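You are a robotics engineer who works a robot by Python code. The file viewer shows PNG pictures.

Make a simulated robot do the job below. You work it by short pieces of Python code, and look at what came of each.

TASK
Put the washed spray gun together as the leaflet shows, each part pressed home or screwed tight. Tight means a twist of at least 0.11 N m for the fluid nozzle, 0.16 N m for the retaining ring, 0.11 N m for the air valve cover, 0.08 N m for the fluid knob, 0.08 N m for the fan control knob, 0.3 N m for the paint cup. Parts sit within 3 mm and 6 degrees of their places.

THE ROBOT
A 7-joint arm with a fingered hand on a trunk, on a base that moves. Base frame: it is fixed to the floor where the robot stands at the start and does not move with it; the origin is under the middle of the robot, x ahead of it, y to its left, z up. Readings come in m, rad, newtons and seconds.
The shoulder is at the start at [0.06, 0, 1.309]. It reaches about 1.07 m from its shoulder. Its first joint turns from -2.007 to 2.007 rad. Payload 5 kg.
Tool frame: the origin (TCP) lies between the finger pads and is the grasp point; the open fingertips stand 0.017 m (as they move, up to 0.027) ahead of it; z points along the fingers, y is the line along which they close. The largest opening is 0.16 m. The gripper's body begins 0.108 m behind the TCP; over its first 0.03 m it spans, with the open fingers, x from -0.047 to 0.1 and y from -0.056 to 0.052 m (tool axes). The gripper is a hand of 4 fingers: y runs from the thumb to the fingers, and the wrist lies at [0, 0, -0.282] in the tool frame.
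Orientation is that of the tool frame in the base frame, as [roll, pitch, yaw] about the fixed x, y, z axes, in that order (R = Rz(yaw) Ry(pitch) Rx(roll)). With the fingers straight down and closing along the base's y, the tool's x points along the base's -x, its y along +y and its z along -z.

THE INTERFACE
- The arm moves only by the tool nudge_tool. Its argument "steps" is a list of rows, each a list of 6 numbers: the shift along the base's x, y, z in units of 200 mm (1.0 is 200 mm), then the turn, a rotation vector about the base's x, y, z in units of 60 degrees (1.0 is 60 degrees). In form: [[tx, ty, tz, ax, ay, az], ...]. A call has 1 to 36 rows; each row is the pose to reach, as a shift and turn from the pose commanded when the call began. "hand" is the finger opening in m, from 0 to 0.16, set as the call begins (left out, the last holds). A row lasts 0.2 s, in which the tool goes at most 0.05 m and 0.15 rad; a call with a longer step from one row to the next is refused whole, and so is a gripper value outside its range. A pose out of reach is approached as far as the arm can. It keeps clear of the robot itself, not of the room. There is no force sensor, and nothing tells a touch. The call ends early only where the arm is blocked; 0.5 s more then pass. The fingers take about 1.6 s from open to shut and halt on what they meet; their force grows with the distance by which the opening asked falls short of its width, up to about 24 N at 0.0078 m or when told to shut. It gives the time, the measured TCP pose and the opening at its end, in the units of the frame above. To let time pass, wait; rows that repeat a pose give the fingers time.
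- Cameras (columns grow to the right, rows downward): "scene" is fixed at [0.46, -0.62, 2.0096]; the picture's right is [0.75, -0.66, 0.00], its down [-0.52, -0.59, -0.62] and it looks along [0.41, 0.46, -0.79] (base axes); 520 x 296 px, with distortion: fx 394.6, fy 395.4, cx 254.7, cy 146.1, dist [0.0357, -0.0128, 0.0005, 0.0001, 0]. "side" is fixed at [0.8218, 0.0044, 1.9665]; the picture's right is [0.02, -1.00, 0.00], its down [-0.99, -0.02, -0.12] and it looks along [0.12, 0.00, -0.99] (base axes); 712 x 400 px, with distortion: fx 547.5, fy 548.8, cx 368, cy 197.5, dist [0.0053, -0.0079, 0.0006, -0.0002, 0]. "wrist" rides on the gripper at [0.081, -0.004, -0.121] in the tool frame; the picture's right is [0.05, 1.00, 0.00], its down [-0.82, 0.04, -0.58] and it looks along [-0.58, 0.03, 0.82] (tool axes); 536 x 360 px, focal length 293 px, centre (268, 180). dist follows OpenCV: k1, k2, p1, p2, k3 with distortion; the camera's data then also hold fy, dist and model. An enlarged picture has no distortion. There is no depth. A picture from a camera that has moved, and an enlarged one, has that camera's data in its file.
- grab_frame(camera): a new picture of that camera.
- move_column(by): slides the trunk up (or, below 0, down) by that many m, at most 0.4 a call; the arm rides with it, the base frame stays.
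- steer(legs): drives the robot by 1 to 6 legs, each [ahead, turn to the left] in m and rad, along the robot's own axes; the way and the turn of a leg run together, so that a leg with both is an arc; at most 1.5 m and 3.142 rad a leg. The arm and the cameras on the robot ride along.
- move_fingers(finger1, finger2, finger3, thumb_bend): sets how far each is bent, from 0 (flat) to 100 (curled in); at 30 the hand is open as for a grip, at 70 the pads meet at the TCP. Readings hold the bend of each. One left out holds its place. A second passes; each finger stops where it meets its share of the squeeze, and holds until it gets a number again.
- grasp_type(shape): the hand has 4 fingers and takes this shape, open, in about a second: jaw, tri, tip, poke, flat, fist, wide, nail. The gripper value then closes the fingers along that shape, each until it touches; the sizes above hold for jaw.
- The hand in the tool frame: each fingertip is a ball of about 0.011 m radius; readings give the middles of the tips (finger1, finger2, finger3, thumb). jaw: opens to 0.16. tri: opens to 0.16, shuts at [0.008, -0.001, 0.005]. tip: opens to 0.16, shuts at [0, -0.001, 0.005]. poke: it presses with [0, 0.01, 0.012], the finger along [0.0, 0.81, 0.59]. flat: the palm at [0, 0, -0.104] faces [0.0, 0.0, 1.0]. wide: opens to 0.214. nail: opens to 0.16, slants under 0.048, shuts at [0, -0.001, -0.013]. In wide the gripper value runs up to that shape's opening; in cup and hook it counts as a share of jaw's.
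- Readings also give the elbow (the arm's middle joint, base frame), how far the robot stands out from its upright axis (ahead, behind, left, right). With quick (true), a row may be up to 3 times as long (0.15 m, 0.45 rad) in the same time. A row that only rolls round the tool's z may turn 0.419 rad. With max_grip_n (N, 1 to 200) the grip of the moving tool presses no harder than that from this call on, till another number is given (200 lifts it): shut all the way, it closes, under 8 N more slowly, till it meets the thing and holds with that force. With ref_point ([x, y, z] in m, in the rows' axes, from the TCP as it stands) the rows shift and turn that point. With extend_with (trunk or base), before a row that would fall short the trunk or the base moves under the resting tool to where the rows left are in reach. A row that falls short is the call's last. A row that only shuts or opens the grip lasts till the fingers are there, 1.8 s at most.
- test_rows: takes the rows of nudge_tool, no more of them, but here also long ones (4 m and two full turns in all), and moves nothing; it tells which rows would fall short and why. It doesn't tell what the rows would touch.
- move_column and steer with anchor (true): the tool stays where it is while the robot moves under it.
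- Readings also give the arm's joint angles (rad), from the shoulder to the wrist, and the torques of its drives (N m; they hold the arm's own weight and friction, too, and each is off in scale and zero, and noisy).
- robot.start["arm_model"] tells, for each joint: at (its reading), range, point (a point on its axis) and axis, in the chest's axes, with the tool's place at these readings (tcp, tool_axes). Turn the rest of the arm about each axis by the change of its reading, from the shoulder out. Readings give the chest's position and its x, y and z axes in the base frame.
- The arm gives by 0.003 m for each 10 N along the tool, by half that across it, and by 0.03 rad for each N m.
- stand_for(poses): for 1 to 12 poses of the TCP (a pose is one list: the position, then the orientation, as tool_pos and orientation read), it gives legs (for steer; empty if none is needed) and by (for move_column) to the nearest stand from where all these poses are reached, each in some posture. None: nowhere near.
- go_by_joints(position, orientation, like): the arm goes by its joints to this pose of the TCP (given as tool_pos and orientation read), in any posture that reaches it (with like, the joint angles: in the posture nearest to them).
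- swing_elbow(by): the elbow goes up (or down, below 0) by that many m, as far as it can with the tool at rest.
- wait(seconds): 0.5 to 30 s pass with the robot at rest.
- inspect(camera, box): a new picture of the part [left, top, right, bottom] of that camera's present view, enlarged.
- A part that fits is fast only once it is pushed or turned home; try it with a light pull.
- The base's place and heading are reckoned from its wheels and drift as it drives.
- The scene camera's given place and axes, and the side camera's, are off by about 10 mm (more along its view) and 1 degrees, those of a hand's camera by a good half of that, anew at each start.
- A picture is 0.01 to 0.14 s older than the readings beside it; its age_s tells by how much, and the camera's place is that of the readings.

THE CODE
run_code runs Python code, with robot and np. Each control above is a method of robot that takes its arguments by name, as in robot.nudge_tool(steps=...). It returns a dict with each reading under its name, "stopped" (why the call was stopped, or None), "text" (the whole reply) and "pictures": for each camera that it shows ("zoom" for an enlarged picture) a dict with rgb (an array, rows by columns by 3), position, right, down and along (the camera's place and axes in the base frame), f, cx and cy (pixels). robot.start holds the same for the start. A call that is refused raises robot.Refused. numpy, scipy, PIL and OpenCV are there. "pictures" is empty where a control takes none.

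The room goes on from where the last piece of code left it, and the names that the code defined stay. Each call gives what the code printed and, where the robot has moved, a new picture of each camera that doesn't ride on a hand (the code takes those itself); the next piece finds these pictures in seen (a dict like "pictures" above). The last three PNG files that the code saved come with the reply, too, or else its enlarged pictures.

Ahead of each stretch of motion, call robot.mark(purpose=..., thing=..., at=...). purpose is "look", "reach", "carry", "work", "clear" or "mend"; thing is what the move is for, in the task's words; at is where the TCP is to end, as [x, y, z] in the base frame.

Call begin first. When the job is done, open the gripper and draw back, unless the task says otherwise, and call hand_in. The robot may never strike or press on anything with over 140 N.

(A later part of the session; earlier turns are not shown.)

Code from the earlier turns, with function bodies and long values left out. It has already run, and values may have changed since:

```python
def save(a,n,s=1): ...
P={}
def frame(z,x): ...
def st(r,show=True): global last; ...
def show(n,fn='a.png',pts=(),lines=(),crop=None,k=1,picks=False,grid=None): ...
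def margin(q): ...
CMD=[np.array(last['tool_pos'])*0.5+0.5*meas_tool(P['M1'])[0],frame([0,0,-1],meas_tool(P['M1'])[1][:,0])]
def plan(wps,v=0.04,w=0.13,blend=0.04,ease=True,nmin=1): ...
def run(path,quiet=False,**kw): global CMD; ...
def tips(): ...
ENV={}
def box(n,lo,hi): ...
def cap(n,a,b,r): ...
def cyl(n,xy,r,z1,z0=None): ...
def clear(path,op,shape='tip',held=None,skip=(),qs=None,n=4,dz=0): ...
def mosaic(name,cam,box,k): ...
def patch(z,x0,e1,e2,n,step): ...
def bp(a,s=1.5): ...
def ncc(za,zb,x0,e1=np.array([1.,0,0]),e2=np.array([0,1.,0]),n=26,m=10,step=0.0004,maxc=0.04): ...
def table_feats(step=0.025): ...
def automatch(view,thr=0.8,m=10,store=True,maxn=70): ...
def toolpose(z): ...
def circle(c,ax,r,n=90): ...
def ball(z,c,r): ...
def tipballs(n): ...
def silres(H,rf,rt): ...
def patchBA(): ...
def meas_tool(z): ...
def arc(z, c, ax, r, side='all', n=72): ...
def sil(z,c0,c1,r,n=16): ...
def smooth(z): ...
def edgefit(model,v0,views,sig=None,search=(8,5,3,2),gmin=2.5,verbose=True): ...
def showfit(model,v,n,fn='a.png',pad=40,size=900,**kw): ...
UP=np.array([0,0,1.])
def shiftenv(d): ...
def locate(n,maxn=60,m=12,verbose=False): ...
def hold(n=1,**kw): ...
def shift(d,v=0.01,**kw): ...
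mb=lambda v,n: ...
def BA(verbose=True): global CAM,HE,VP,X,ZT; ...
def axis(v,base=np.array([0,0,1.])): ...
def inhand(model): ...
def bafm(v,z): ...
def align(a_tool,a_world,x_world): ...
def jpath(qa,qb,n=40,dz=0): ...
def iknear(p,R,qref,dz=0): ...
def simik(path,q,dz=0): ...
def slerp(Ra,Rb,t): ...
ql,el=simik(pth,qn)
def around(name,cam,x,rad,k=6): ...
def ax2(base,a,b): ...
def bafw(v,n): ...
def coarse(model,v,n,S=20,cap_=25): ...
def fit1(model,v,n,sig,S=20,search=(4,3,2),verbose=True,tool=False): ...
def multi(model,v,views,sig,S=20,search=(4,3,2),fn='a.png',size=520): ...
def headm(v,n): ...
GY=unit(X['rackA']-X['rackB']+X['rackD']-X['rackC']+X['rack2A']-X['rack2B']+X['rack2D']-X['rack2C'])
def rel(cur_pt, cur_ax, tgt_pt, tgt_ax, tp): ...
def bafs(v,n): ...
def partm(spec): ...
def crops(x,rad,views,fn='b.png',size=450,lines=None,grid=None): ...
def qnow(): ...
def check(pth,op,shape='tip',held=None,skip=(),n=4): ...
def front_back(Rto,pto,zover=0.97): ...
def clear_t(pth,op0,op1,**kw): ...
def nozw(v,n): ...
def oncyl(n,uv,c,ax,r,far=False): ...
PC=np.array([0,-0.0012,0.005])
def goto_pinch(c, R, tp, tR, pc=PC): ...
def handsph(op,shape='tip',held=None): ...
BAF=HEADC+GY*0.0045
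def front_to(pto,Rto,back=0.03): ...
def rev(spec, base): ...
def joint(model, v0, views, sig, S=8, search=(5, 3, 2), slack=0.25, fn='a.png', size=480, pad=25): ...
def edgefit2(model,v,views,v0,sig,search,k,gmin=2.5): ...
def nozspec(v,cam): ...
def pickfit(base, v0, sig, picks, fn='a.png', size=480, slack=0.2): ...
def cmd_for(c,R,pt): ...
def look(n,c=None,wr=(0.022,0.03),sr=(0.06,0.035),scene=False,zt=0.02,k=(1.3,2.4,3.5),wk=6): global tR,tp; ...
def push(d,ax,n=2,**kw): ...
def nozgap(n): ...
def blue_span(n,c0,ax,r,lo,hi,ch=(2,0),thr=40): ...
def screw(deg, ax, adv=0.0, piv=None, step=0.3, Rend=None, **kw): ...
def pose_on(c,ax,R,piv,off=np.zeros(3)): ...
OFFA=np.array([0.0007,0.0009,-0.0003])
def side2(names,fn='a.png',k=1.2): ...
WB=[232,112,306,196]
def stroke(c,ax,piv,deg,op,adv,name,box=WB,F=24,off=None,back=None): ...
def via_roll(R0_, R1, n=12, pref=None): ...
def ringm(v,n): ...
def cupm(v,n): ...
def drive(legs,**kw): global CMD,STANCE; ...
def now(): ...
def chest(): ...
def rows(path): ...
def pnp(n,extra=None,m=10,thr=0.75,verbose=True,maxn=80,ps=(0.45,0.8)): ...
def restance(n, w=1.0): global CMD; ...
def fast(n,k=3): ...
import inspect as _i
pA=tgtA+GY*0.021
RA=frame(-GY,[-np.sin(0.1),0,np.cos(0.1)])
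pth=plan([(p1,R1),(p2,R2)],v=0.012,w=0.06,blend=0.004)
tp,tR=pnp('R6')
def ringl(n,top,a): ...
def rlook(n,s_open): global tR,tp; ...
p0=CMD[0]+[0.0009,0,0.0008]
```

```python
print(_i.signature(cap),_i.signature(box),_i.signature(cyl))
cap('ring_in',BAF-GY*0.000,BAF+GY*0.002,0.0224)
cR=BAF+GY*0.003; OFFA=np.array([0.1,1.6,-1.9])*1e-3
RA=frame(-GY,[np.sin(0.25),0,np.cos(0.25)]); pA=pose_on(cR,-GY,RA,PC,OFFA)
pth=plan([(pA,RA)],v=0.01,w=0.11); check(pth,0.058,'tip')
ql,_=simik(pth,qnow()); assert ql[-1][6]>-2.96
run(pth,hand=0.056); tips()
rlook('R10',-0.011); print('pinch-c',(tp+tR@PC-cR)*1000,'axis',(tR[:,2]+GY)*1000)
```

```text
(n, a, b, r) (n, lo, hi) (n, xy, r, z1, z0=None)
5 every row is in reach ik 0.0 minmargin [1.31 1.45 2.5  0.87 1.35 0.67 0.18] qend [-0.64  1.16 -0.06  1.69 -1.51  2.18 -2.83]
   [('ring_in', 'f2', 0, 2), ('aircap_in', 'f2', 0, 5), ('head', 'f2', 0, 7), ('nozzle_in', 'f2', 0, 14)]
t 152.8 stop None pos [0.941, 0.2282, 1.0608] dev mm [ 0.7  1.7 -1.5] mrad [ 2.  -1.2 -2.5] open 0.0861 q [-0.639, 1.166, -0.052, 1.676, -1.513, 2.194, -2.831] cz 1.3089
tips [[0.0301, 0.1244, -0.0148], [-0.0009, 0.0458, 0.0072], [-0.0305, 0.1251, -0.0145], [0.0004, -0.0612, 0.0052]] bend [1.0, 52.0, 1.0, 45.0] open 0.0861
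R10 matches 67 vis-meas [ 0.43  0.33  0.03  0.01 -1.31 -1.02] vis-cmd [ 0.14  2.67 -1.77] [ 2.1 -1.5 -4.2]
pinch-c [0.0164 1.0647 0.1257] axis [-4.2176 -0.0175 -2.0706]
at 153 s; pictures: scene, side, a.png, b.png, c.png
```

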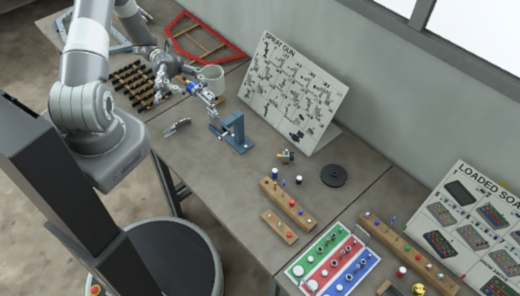

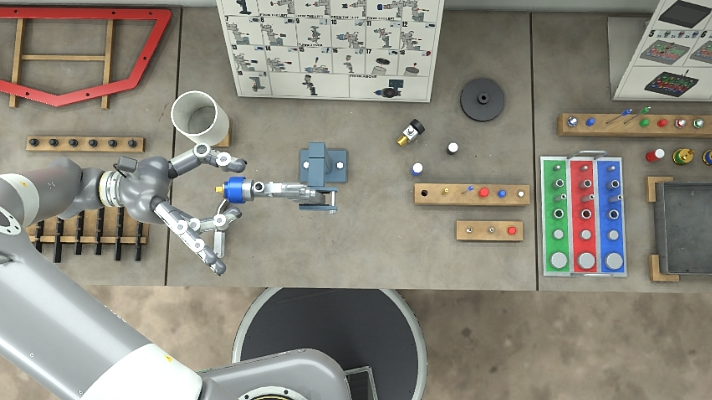

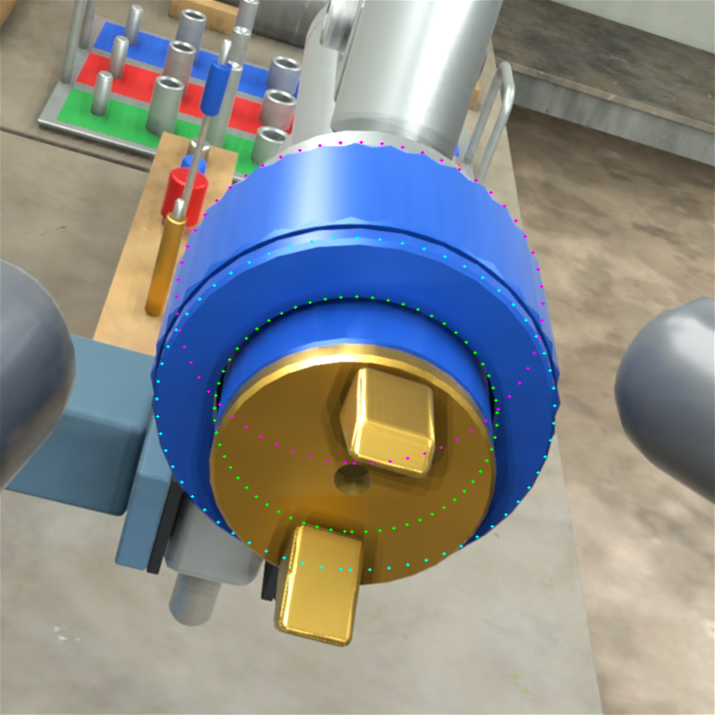

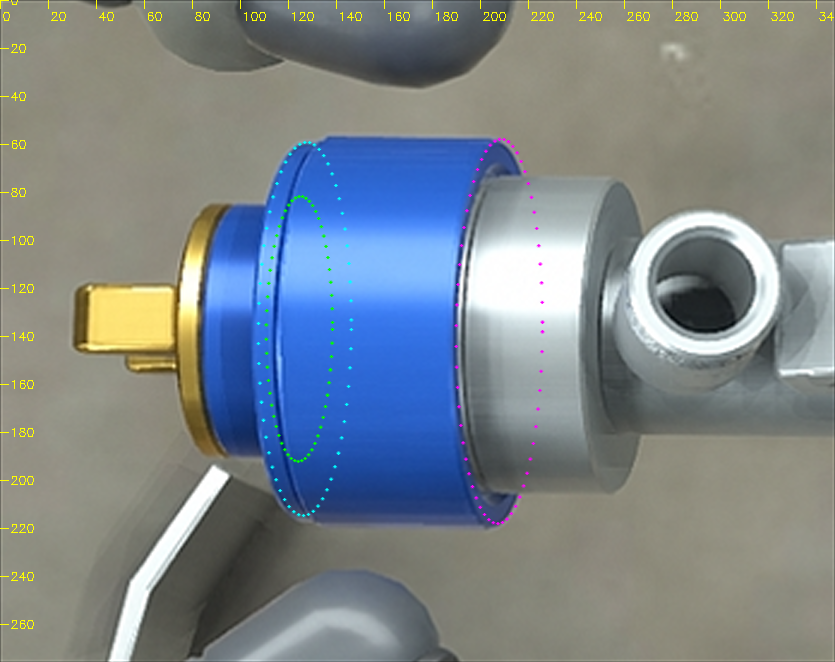

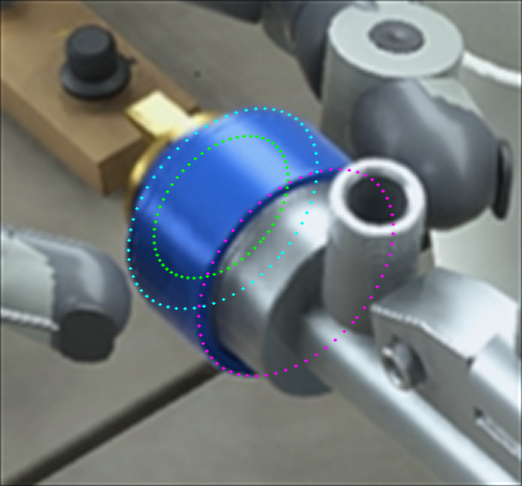

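```python
def sidepos(n,c=None):
    around(n,'side',BAF if c is None else c,(0.045,0.03)); return n
sidepos('Rs0')
hold(2,hand=0.0,max_grip_n=12,quiet=True); tips(); mosaic('R11a','wrist',WB,6); t0=last['joint torques'][6]
push(1.2,-GY,1,quiet=True)
screw(315,-GY,adv=1.0,piv=PC,step=0.38); tips(); mosaic('R11b','wrist',WB,6); print('tq7',t0,last['joint torques'][6])
side2(['R11a','R11b']); sidepos('Rs1'); save(np.vstack([show('Rs0',None,k=2.4,grid=20),show('Rs1',None,k=2.4,grid=20)]),'b.png')
```

```text
tips [[0.0301, 0.1083, -0.0022], [-0.0001, 0.0274, 0.0058], [-0.0305, 0.1055, -0.0007], [-0.0001, -0.0345, 0.0047]] bend [15.0, 61.0, 18.0, 59.0] open 0.0406
t 159.2 stop None pos [0.9401, 0.2268, 1.0613] dev mm [-0.7  2.5 -1.8] mrad [ 0.2 -3.6 -3.3] open 0.0405 q [-0.845, 1.201, -0.305, 1.681, -1.253, 2.007, 2.627] cz 1.3094
tips [[0.03, 0.1073, -0.0005], [-0.0001, 0.0274, 0.0058], [-0.0296, 0.0948, 0.0044], [-0.0006, -0.0336, 0.0029]] bend [15.0, 61.0, 27.0, 59.0] open 0.0405
tq7 -0.21 -0.17
at 159 s; pictures: scene, side, a.png, b.png
```

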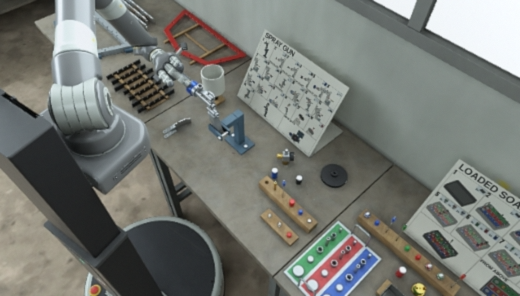

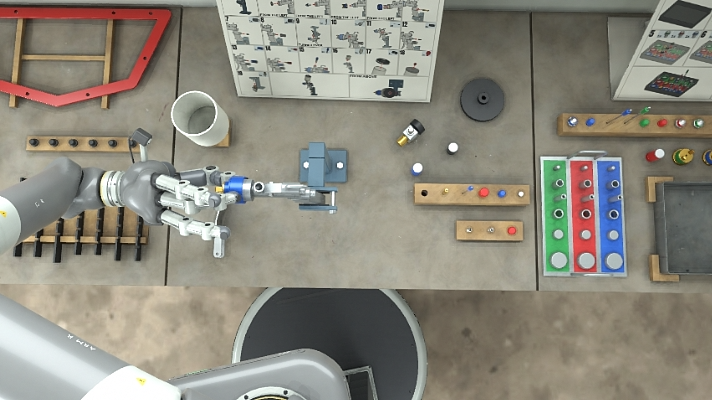

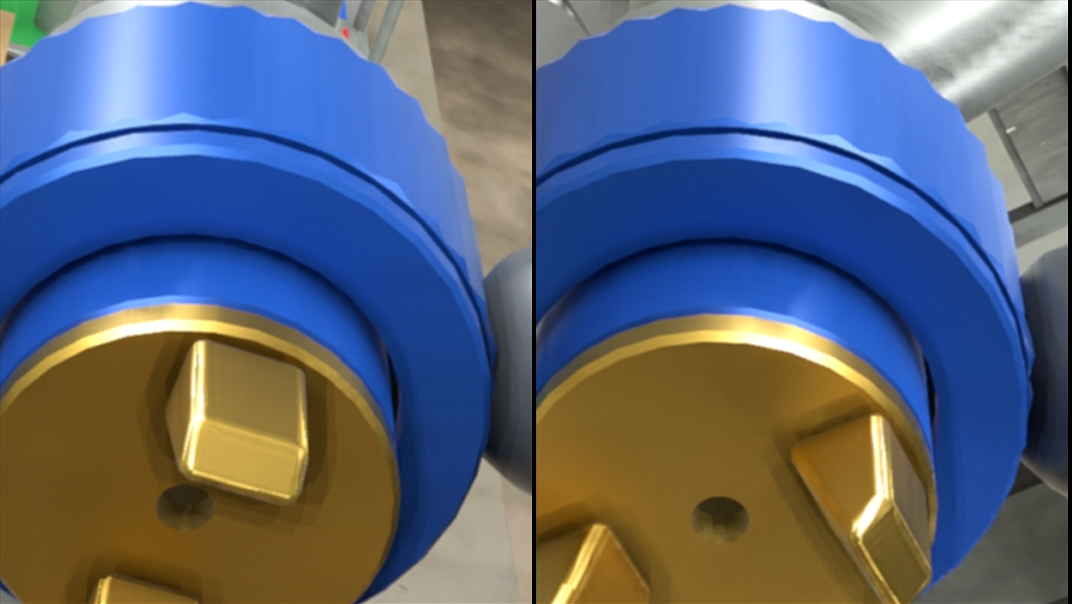

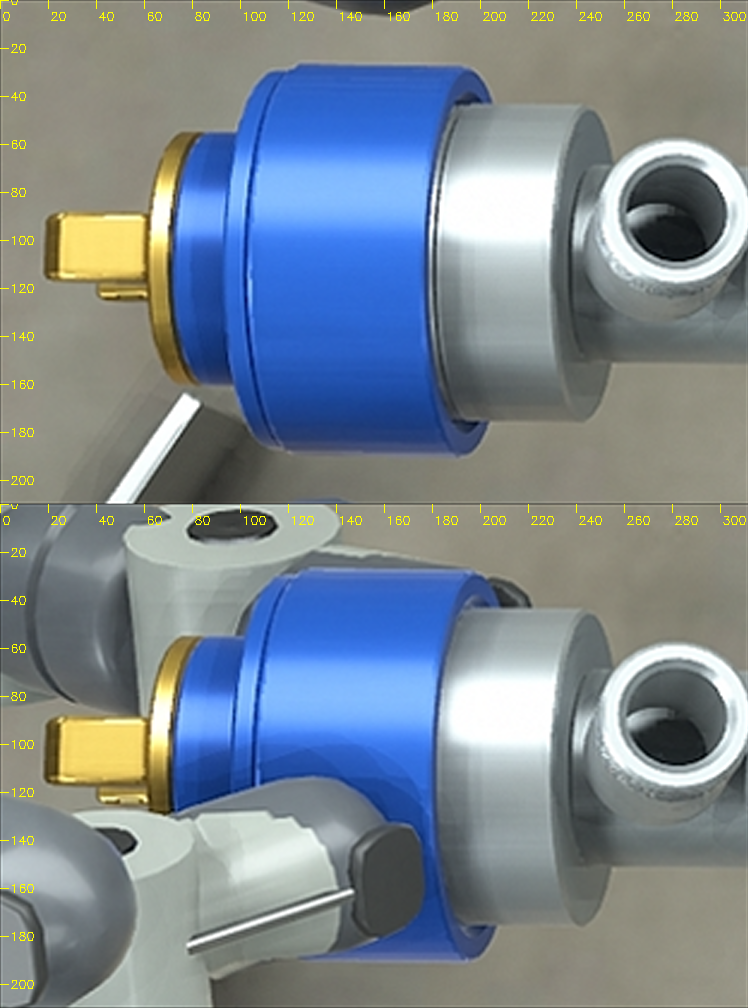

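```python
OFFA=np.array([-0.2,2.0,-1.8])*1e-3
stroke(cR-GY*0.0013,-GY,PC,315,0.054,1.3,'R12',F=12)
sidepos('Rs2'); save(np.vstack([show('Rs1',None,k=2.4,grid=20),show('Rs2',None,k=2.4,grid=20)]),'b.png')
```

```text
t 169.5 stop None pos [0.9417, 0.2245, 1.0617] dev mm [ 0.6  1.  -1.3] mrad [ 3.6 -5.6 -0.2] open 0.0405 q [-0.831, 1.194, -0.288, 1.686, -1.269, 2.012, 2.639] cz 1.3097
tq7 -0.23 -0.13
tips [[0.0304, 0.0956, 0.0041], [0.0008, 0.0289, 0.0056], [-0.0296, 0.0953, 0.0045], [-0.0002, -0.0334, 0.0041]] bend [27.0, 61.0, 26.0, 59.0] open 0.0405
at 170 s; pictures: scene, side, a.png, b.png
```

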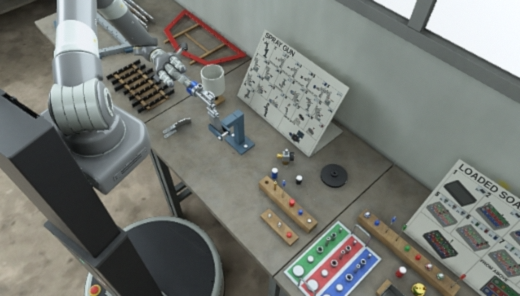

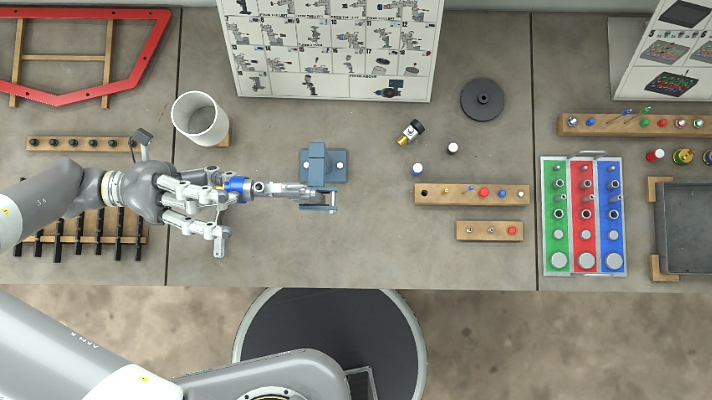

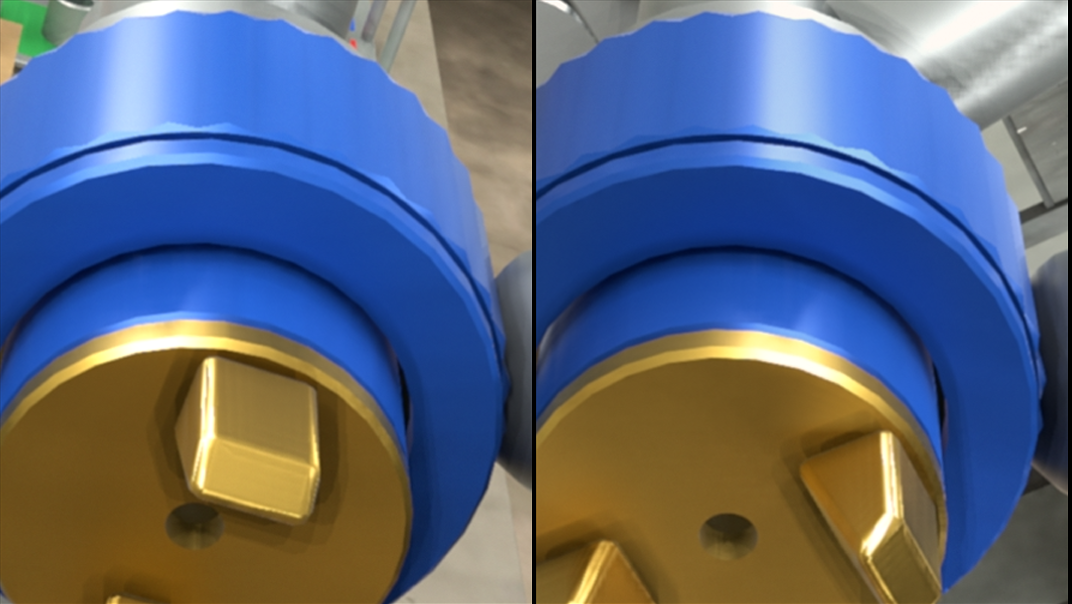

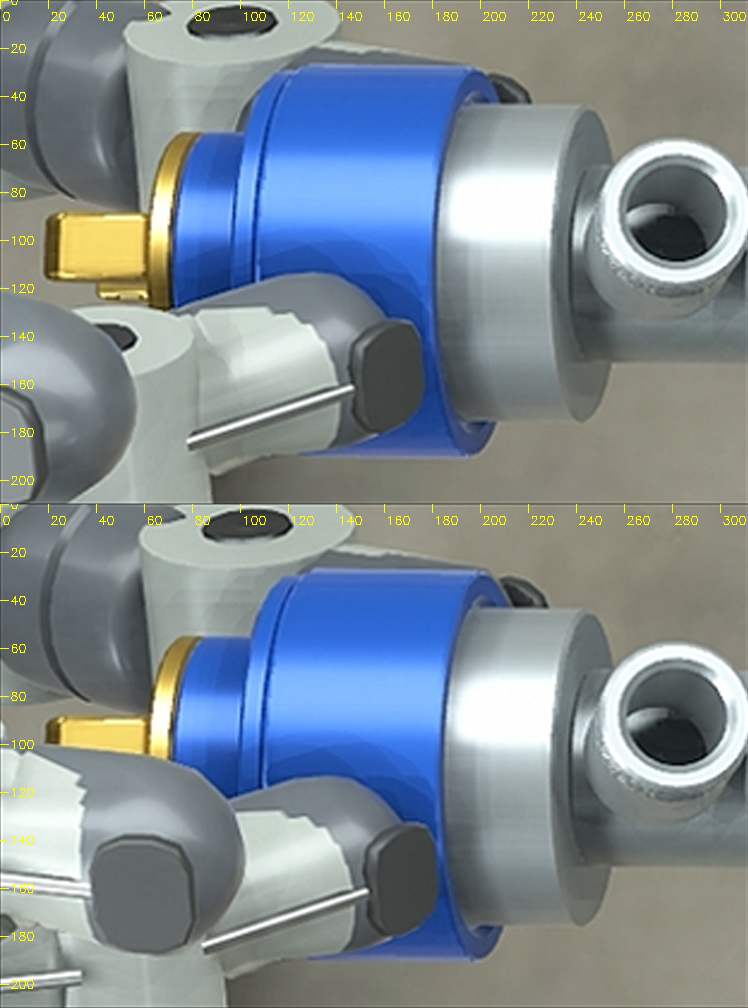

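```python
def ringedge(n):
    im=P[n]['rgb'].astype(float); b=(im[...,2]-im[...,0])[55:85].mean(0); seg=b[170:205]; lv=(seg[:3].mean()+seg[-5:].mean())/2; i=np.where(seg<lv)[0][0]
    return 170+i-1+(seg[i-1]-lv)/(seg[i-1]-seg[i])
print([round(ringedge(n)/3.72,2) for n in('Rs0','Rs1','Rs2')])
stroke(cR-GY*0.0021,-GY,PC,315,0.054,0.9,'R13',F=12)
sidepos('Rs3'); print([round(ringedge(n)/3.72,2) for n in('Rs0','Rs1','Rs2','Rs3')])
```

```text
[np.float64(48.44), np.float64(49.35), np.float64(50.19)]
t 179.5 stop None pos [0.9407, 0.2258, 1.061] dev mm [-0.4  2.7 -2. ] mrad [ 0.2 -2.6 -0.3] open 0.0407 q [-0.82, 1.187, -0.274, 1.691, -1.286, 2.023, 2.639] cz 1.3067
tq7 -0.26 -0.16
tips [[0.0301, 0.0985, 0.0029], [0.0, 0.0286, 0.0057], [-0.0296, 0.0949, 0.0042], [0.0003, -0.0328, 0.0042]] bend [23.0, 61.0, 27.0, 59.0] open 0.0407
[np.float64(48.44), np.float64(49.35), np.float64(50.19), np.float64(51.05)]
at 180 s; pictures: scene, side, a.png
```

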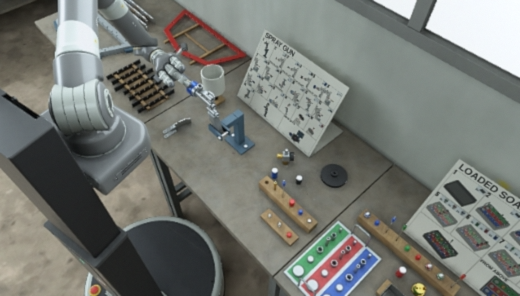

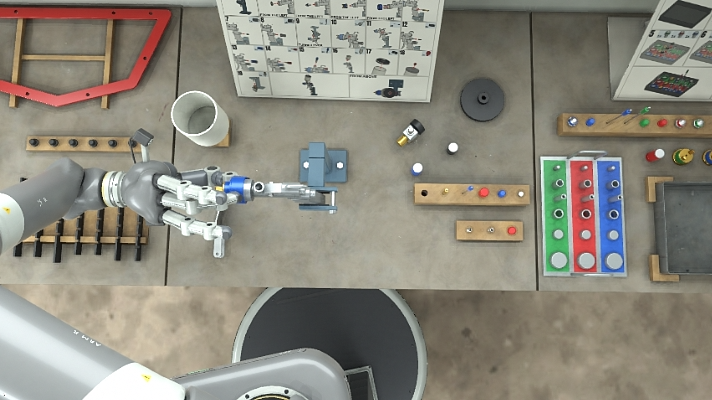

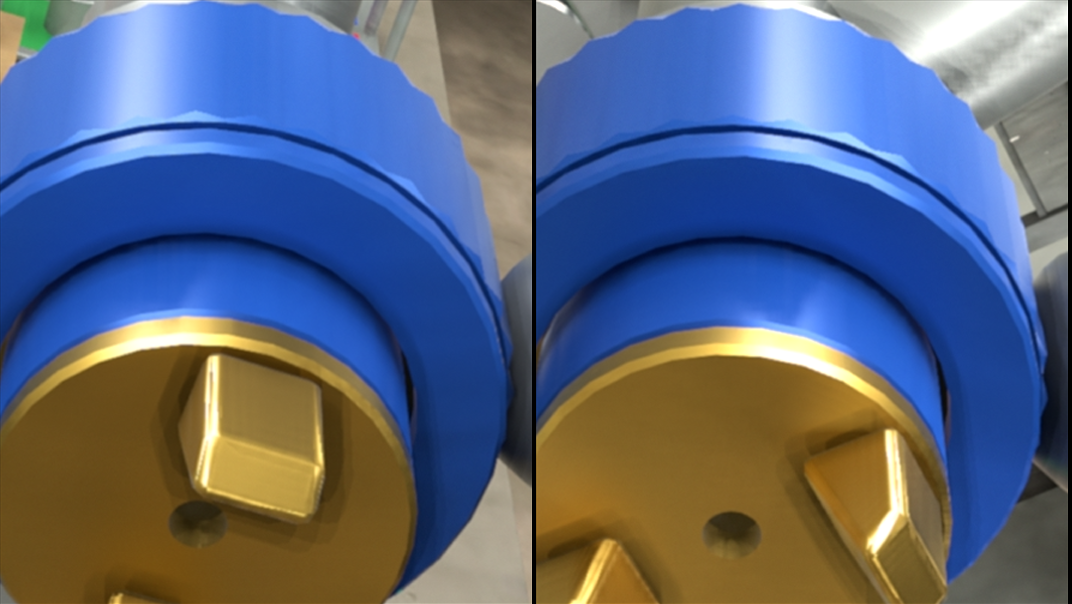

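```python
stroke(cR-GY*0.0029,-GY,PC,175,0.054,0.4,'R14',F=12,back=315)
sidepos('Rs4'); print([round(ringedge(n)/3.72,2) for n in('Rs0','Rs1','Rs2','Rs3','Rs4')]); show('Rs4','b.png',k=2.4,grid=20)
```

```text
t 188.4 stop None pos [0.9422, 0.2239, 1.0585] dev mm [-0.7  1.1 -3. ] mrad [-4.7  6.5  3.2] open 0.0382 q [-0.698, 1.176, -0.131, 1.681, -1.44, 2.129, 0.216] cz 1.3088
tq7 -0.26 0.23
tips [[0.0307, 0.0951, 0.0052], [0.0001, 0.0288, 0.0057], [-0.0301, 0.0949, 0.0045], [-0.0005, -0.0332, 0.0042]] bend [26.0, 61.0, 26.0, 60.0] open 0.0382
[np.float64(48.44), np.float64(49.35), np.float64(50.19), np.float64(51.05), np.float64(51.46)]
at 188 s; pictures: scene, side, a.png, b.png
```

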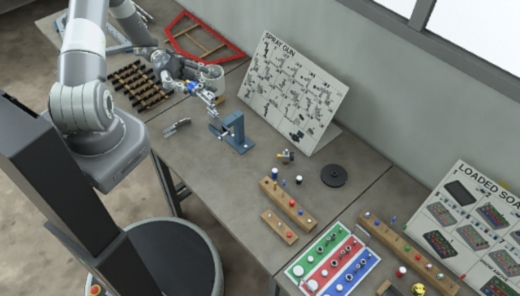

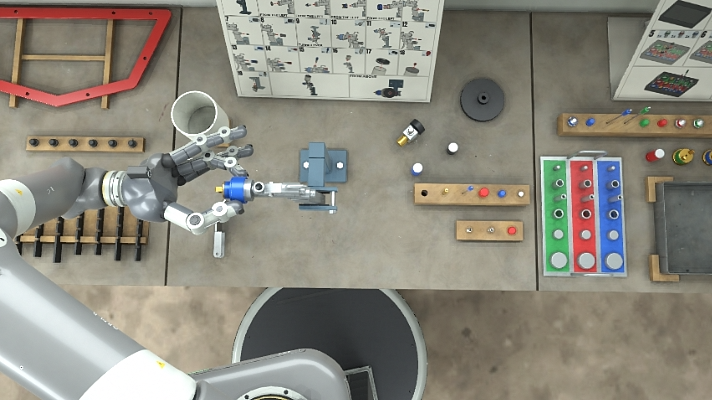

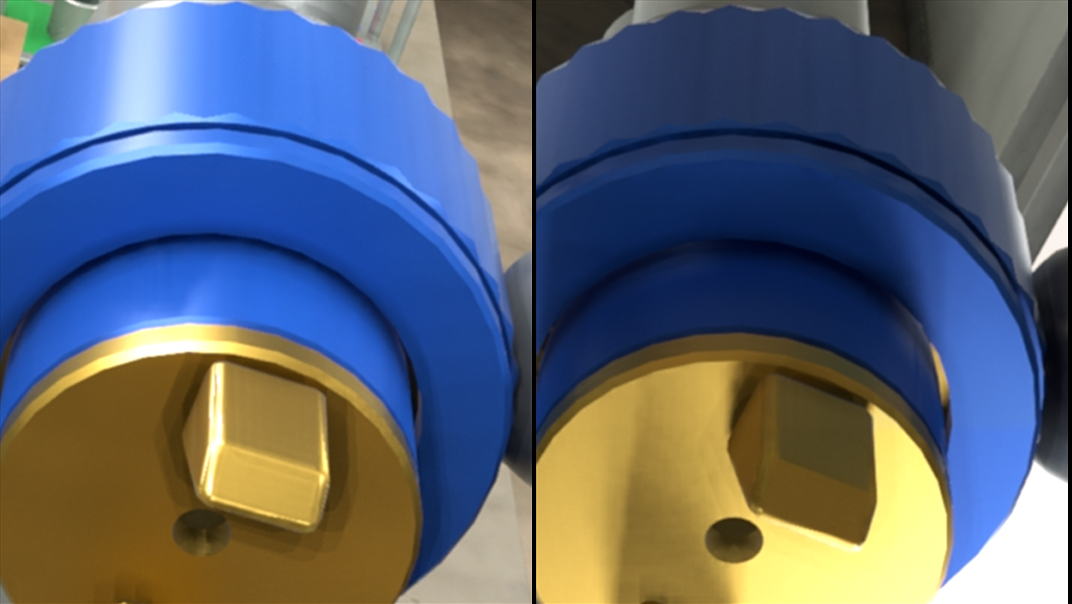

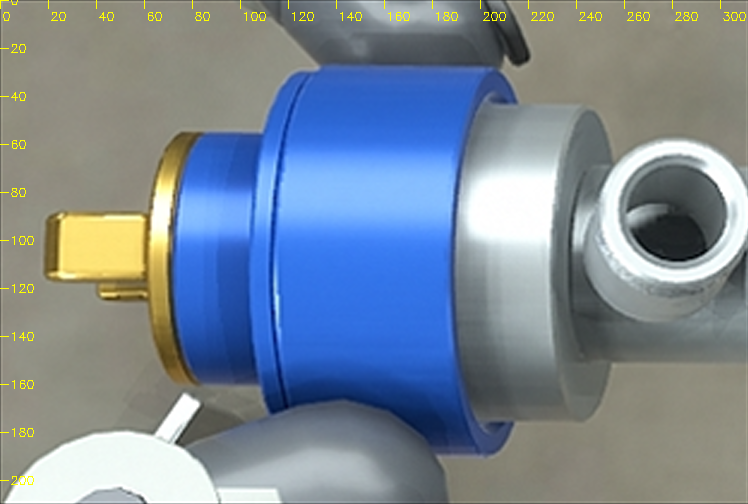

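```python
print([k for k in P if not k.startswith('R')])
around('vk','scene',[0.95,-0.2,0.87],[0.14,0.10]); show('vk','a.png',k=2,grid=20)
around('vs','side',[0.96,-0.2,0.87],[0.16,0.11]); show('vs','b.png',k=1.2,grid=50)
around('lf','side',[1.25,0.08,0.92],[0.24,0.13]); show('lf','c.png',k=1.0)
```

```text
['S1', 'S2', 'S3', 'S4', 'S5', 'C1', 'C2', 'C3', 'S6', 'C4', 'S7', 'W0', 'W1', 'M1', 'tmp', 'C5', 'S8', 'C6', 'M2', 'SA', 'C7', 'C8', 'M3', 'M4', 'M5', 'M6', 'M7', 'M8', 'N1', 'C9', 'M9', 'M10', 'M11', 'M12', 'N2', 'N3', 'N4', 'A1', 'A1z', 'A1s', 'A1c', 'SB', 'CB', 'CC', 'SC', 'A2', 'A2z', 'A2s', 'A2c', 'A3', 'A3z', 'A3s', 'A4s', 'A5s', 'A6s', 'B1', 'B1z', 'B2', 'B2z', 'B3z', 'B4', 'B4z', 'B5', 'B5z', 'B5s', 'B5c', 'B6', 'B6z', 'B6s', 'B7', 'B7z', 'B7s', 'B8', 'B8z', 'B8s', 'B9', 'B9z', 'B9s', 'B10', 'B10z', 'B10s', 'B11', 'B11z', 'B11s', 'B12z', 'B13', 'B13z', 'B13s', 'B14a', 'B14b', 'B14s', 'B15a', 'B15b', 'B15s', 'B16', 'B16z', 'B16s', 'B17a', 'B17b', 'B17s', 'B17c', 'B17d', 'B18s', 'D1', 'D1z', 'D2', 'D3z', 'D4', 'D4z', 'D4s', 'D4c', 'D5', 'D5z', 'D5s', 'D6s', 'D7s', 'D8s', 'D9s', 'D10s', 'E0', 'rs', 'rc', 'gc']
at 188 s; pictures: a.png, b.png, c.png
```

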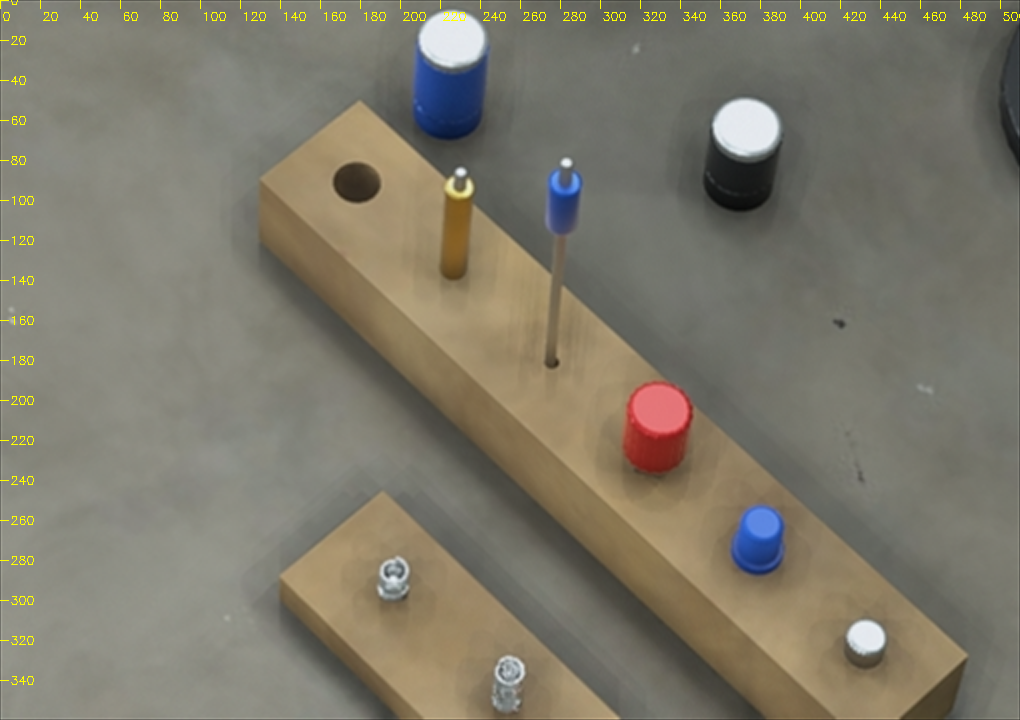

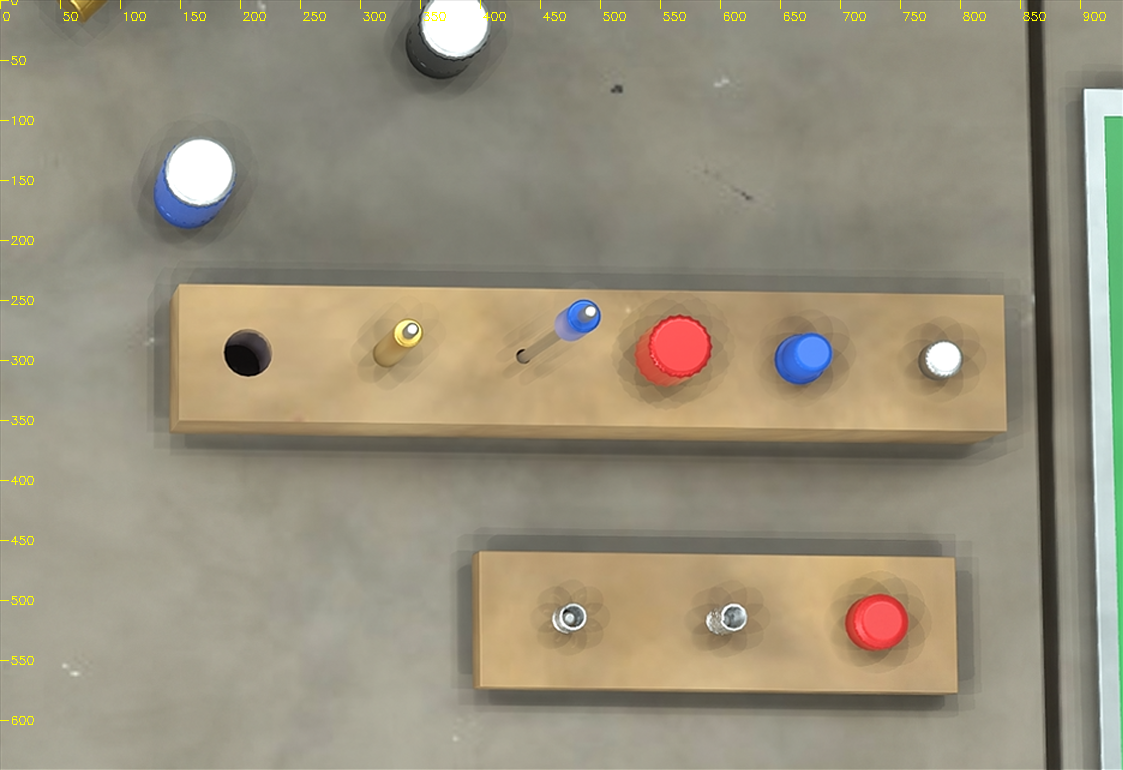

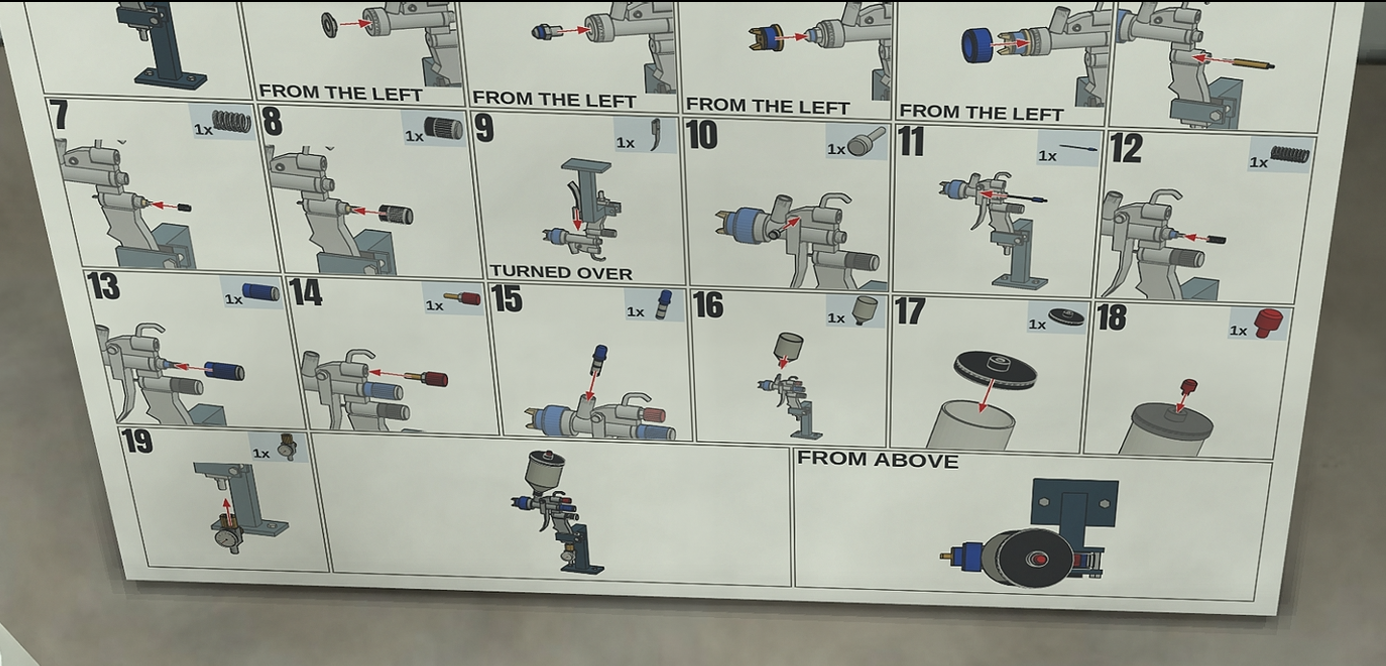

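```python
ims=[show('lf',None,crop=c,k=3.0) for c in [(1110,0,1330,130),(50,100,270,270),(260,100,480,280)]]
H=max(i.shape[0] for i in ims); save(np.hstack([np.pad(i,((0,H-i.shape[0]),(0,4),(0,0))) for i in ims]),'a.png')
around('g1','scene',[0.941,0.11,1.05],[0.07,0.06]); show('g1','b.png',k=3.5,grid=20)
around('g2','side',[0.941,0.12,1.05],[0.07,0.04]); show('g2','c.png',k=2.5,grid=20)
print(P['C1']['box'],P['C2']['box'],P['C3']['box'])
```

```text
[170, 75, 270, 160] [250, 165, 337, 250] [220, 140, 350, 210]
at 188 s; pictures: a.png, b.png, c.png
```

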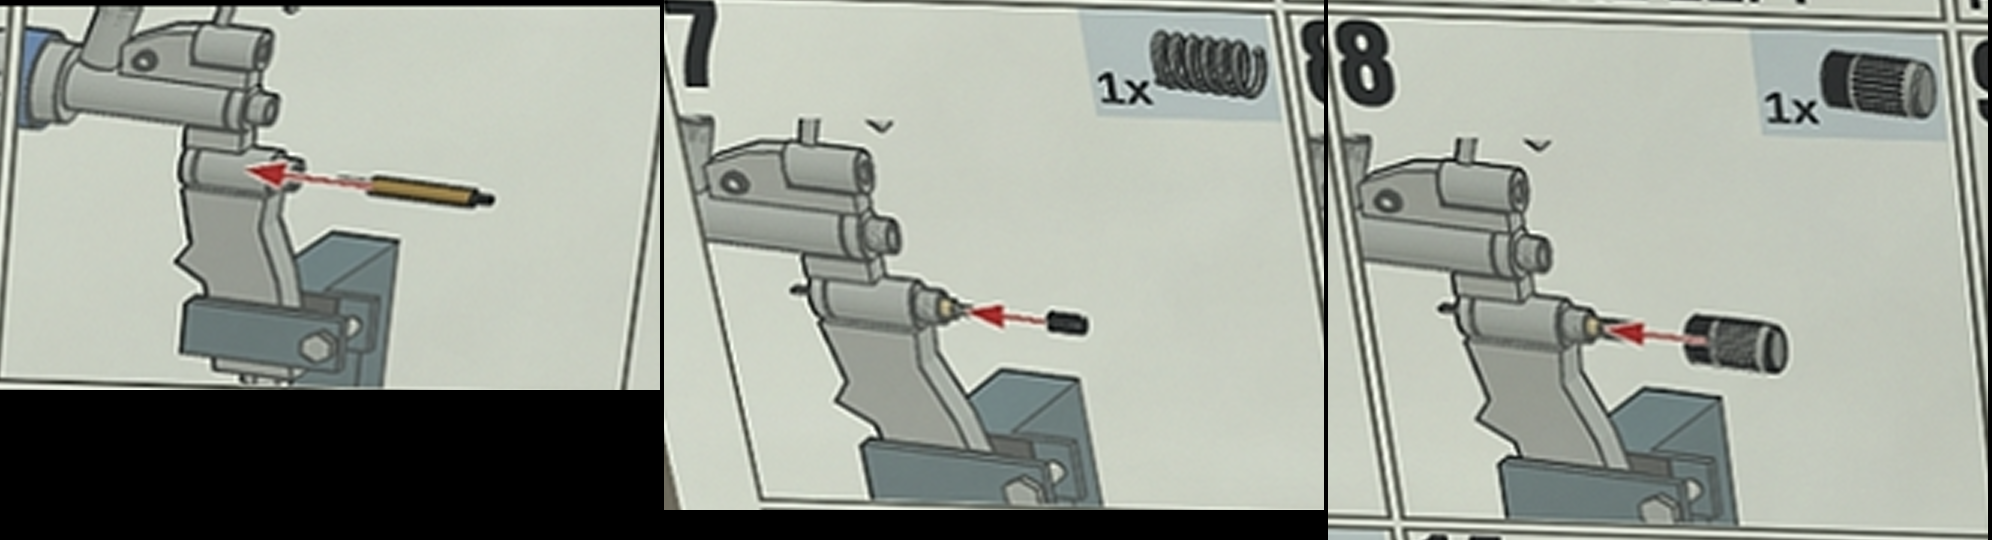

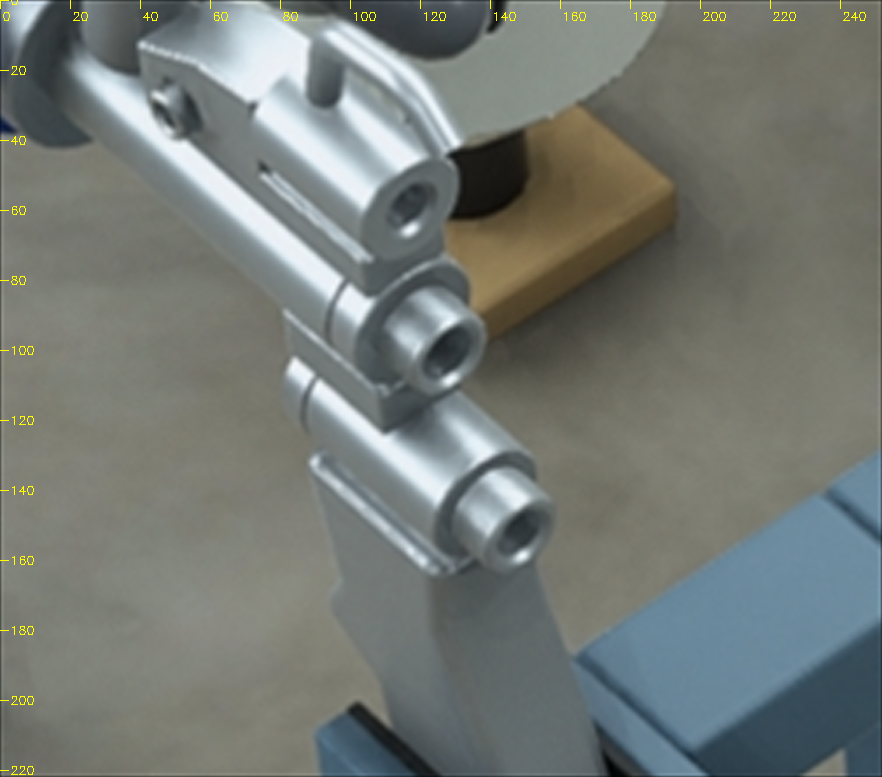

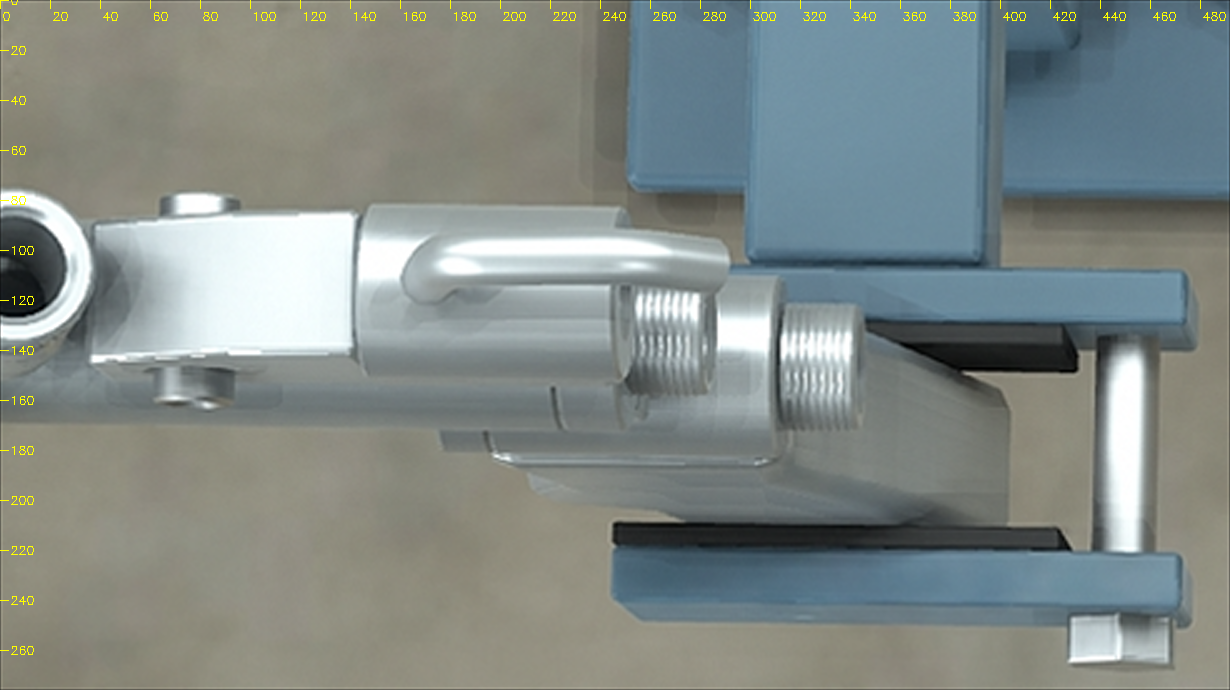

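```python
print([ (j['range']) for j in robot.start['arm_model']['joints']] if 'joints' in robot.start['arm_model'] else robot.start['arm_model'].keys())
LOW=np.array([0.9421,0.094,1.031]); DN=-UP
xv=np.array([0.9734,-0.1548,0.886])
RV1=frame(DN,[0,1,0])
f,roll=via_roll(CMD[1],RV1); print(roll)
p0=CMD[0]
wps=[(p0+[0,0.01,0.05],f(0.02)),(np.array([0.945,0.23,1.19]),f(0.3)),(np.array([0.96,0.02,1.18]),f(0.85)),(np.array([0.9734,-0.13,1.02]),f(1)),(xv+[0,0,0.03],f(1))]
pth=plan(wps,v=0.045,w=0.13,blend=0.05); check(pth,0.07,'tip'); ql,_=simik(pth,qnow()); print(ql[::4].round(2))
for name,Rb in (('camleft',frame(GY,[-1,0,0])),('camup',frame(GY,[0,0,1])),('camright',frame(GY,[1,0,0]))):
    for pref in (-3,0,3):
        f2,roll=via_roll(RV1,Rb,pref=pref); sv=CMD; CMD=[xv+[0,0,0.0],RV1]
        p2=plan([(xv+[0,0,0.08],f2(0,0.0)),(np.array([0.96,-0.12,1.03]),f2(0.1,1)),(np.array([0.942,-0.04,1.04]),f2(0.9,1)),(LOW-GY*0.07,Rb),(LOW-GY*0.01,Rb)],v=0.04); CMD=sv
        q2,e2=simik(p2,ql[-1]); print(name,round(roll,2),len(p2),e2.max().round(4),np.array([margin(q) for q in q2]).min(0).round(2),q2[-1].round(2))
```

```text
dict_keys(['at', 'range', 'point', 'axis', 'slides', 'tcp', 'tool_axes'])
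0.34399783770711395
20 every row is in reach ik 0.0 minmargin [1.2  0.39 2.28 0.3  1.42 0.73 2.07] qend [ 0.75  0.8  -0.12  1.98  0.12  0.43 -0.93]
   [('ring_in', 'f2', 0, 12), ('head', 'f2', 0, 16), ('aircap_in', 'f2', 0, 17), ('nozzle_in', 'f2', 0, 25)]
[[-0.7   1.11 -0.14  1.72 -1.44  2.13  0.21]
 [-0.57  0.57 -0.03  1.95 -1.29  1.88  0.29]
 [-0.19  0.18 -0.07  2.23 -0.97  1.26  0.28]
 [ 0.21  0.17 -0.28  2.26 -0.4   0.8  -0.36]
 [ 0.67  0.58 -0.17  2.06  0.04  0.59 -0.9 ]]
camleft -1.58 28 0.0001 [0.33 0.89 1.85 0.51 2.45 1.01 0.  ] [ 1.59  1.44  0.71  1.76 -0.23  1.61 -2.95]
camleft -1.58 28 0.0001 [0.33 0.89 1.85 0.51 2.45 1.01 0.  ] [ 1.59  1.44  0.71  1.76 -0.23  1.61 -2.95]
camleft 4.71 28 0.0001 [0.33 0.89 1.85 0.51 2.45 1.01 0.  ] [ 1.59  1.44  0.71  1.76 -0.23  1.61 -2.95]
camup -0.01 18 0.0001 [0.64 0.88 2.26 0.53 2.71 0.85 1.16] [ 1.23  1.24  0.3   1.76  0.05  1.84 -1.83]
camup -0.01 18 0.0001 [0.64 0.88 2.26 0.53 2.71 0.85 1.16] [ 1.23  1.24  0.3   1.76  0.05  1.84 -1.83]
camup -0.01 18 0.0001 [0.64 0.88 2.26 0.53 2.71 0.85 1.16] [ 1.23  1.24  0.3   1.76  0.05  1.84 -1.83]
camright -4.72 28 0.0001 [0.86 0.93 2.04 0.53 2.48 0.67 2.07] [ 0.98  1.2   0.02  1.76  0.13  2.07 -0.55]
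camright 1.56 28 0.0001 [0.86 0.93 2.04 0.53 2.48 0.67 2.07] [ 0.98  1.2   0.02  1.76  0.13  2.07 -0.55]
camright 1.56 28 0.0001 [0.86 0.93 2.04 0.53 2.48 0.67 2.07] [ 0.98  1.2   0.02  1.76  0.13  2.07 -0.55]
at 188 s; pictures: scene, side
```

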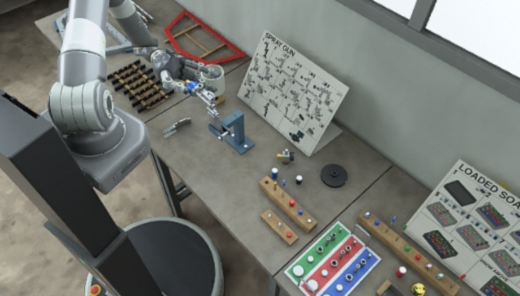

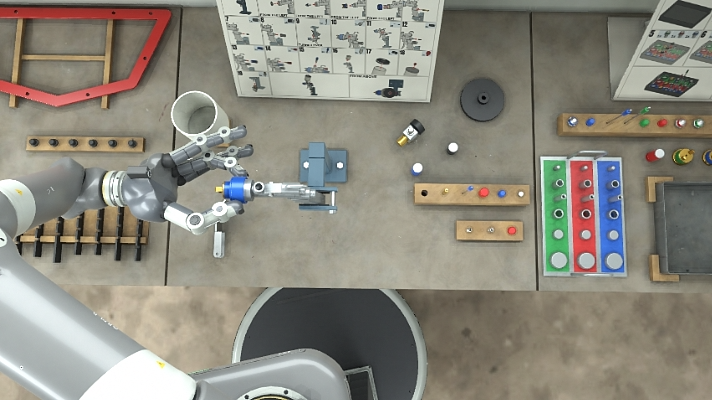

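```python
RV1=frame(DN,[np.sin(0.17),np.cos(0.17),0]); f,roll=via_roll(CMD[1],RV1); p0=CMD[0].copy()
wps=[(p0+[0,0.008,0.05],f(0.02)),(np.array([0.945,0.23,1.19]),f(0.35)),(np.array([0.96,0.02,1.18]),f(0.85)),(np.array([0.9734,-0.135,1.03]),f(1)),(xv+[0,0,0.022],f(1))]
pth=[(p0+[0,0.0003,0.0003],CMD[1])]*2+plan(wps,v=0.045,w=0.13,blend=0.05); assert check(pth,0.06,'tip',skip=('ring_in','head','aircap_in','nozzle_in'),n=6)
print(clear([(xv+[0,0,-0.011],RV1)],0.008,'tip',held=[[0,0,0,0.001]],n=6))
robot.mark(purpose='clear',thing='retaining ring',at=[0.945,0.23,1.19])
run(pth[:7],hand=0.06,quiet=True)
robot.mark(purpose='reach',thing='air valve',at=[0.9734,-0.1548,0.875])
run(pth[7:],hand=0.022)
look('V1',c=xv-[0,0,0.02],wr=(0.03,0.035),sr=(0.05,0.04),scene=True,k=(1.3,2.4,3))
```

```text
23 every row is in reach ik 0.0001 minmargin [1.21 0.38 2.27 0.3  1.42 0.73 2.23] qend [ 0.75  0.82 -0.12  1.98  0.15  0.41 -0.78]
   [('barrel', 'thumb', 0, 23), ('valve', 'thumb', 22, 29), ('cupport', 'thumb', 0, 31), ('reg', 'f1', 22, 36), ('needle', 'f2', 22, 39), ('fanb', 'thumb', 0, 46)]
[('valve', 'held', 0, -4), ('reg', 'f1', 0, 14), ('needle', 'f2', 0, 24), ('rack', 'thumb', 0, 27), ('cover', 'spare', 0, 33), ('fluid', 'spare', 0, 51)]
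t 195.0 stop None pos [0.9715, -0.1544, 0.9071] dev mm [-1.8  0.6 -0.9] mrad [-6.4 -1.5 -2.5] open 0.0228 q [0.749, 0.819, -0.112, 1.986, 0.127, 0.398, -0.738] cz 1.3096
V1 matches 39 vis-meas [-0.51  1.22 -0.37 -0.16  0.41 -0.84] vis-cmd [-1.32  2.37 -1.48] [-5.8 -1.4 -2.9]
at 195 s; pictures: scene, side, a.png, b.png, c.png
```

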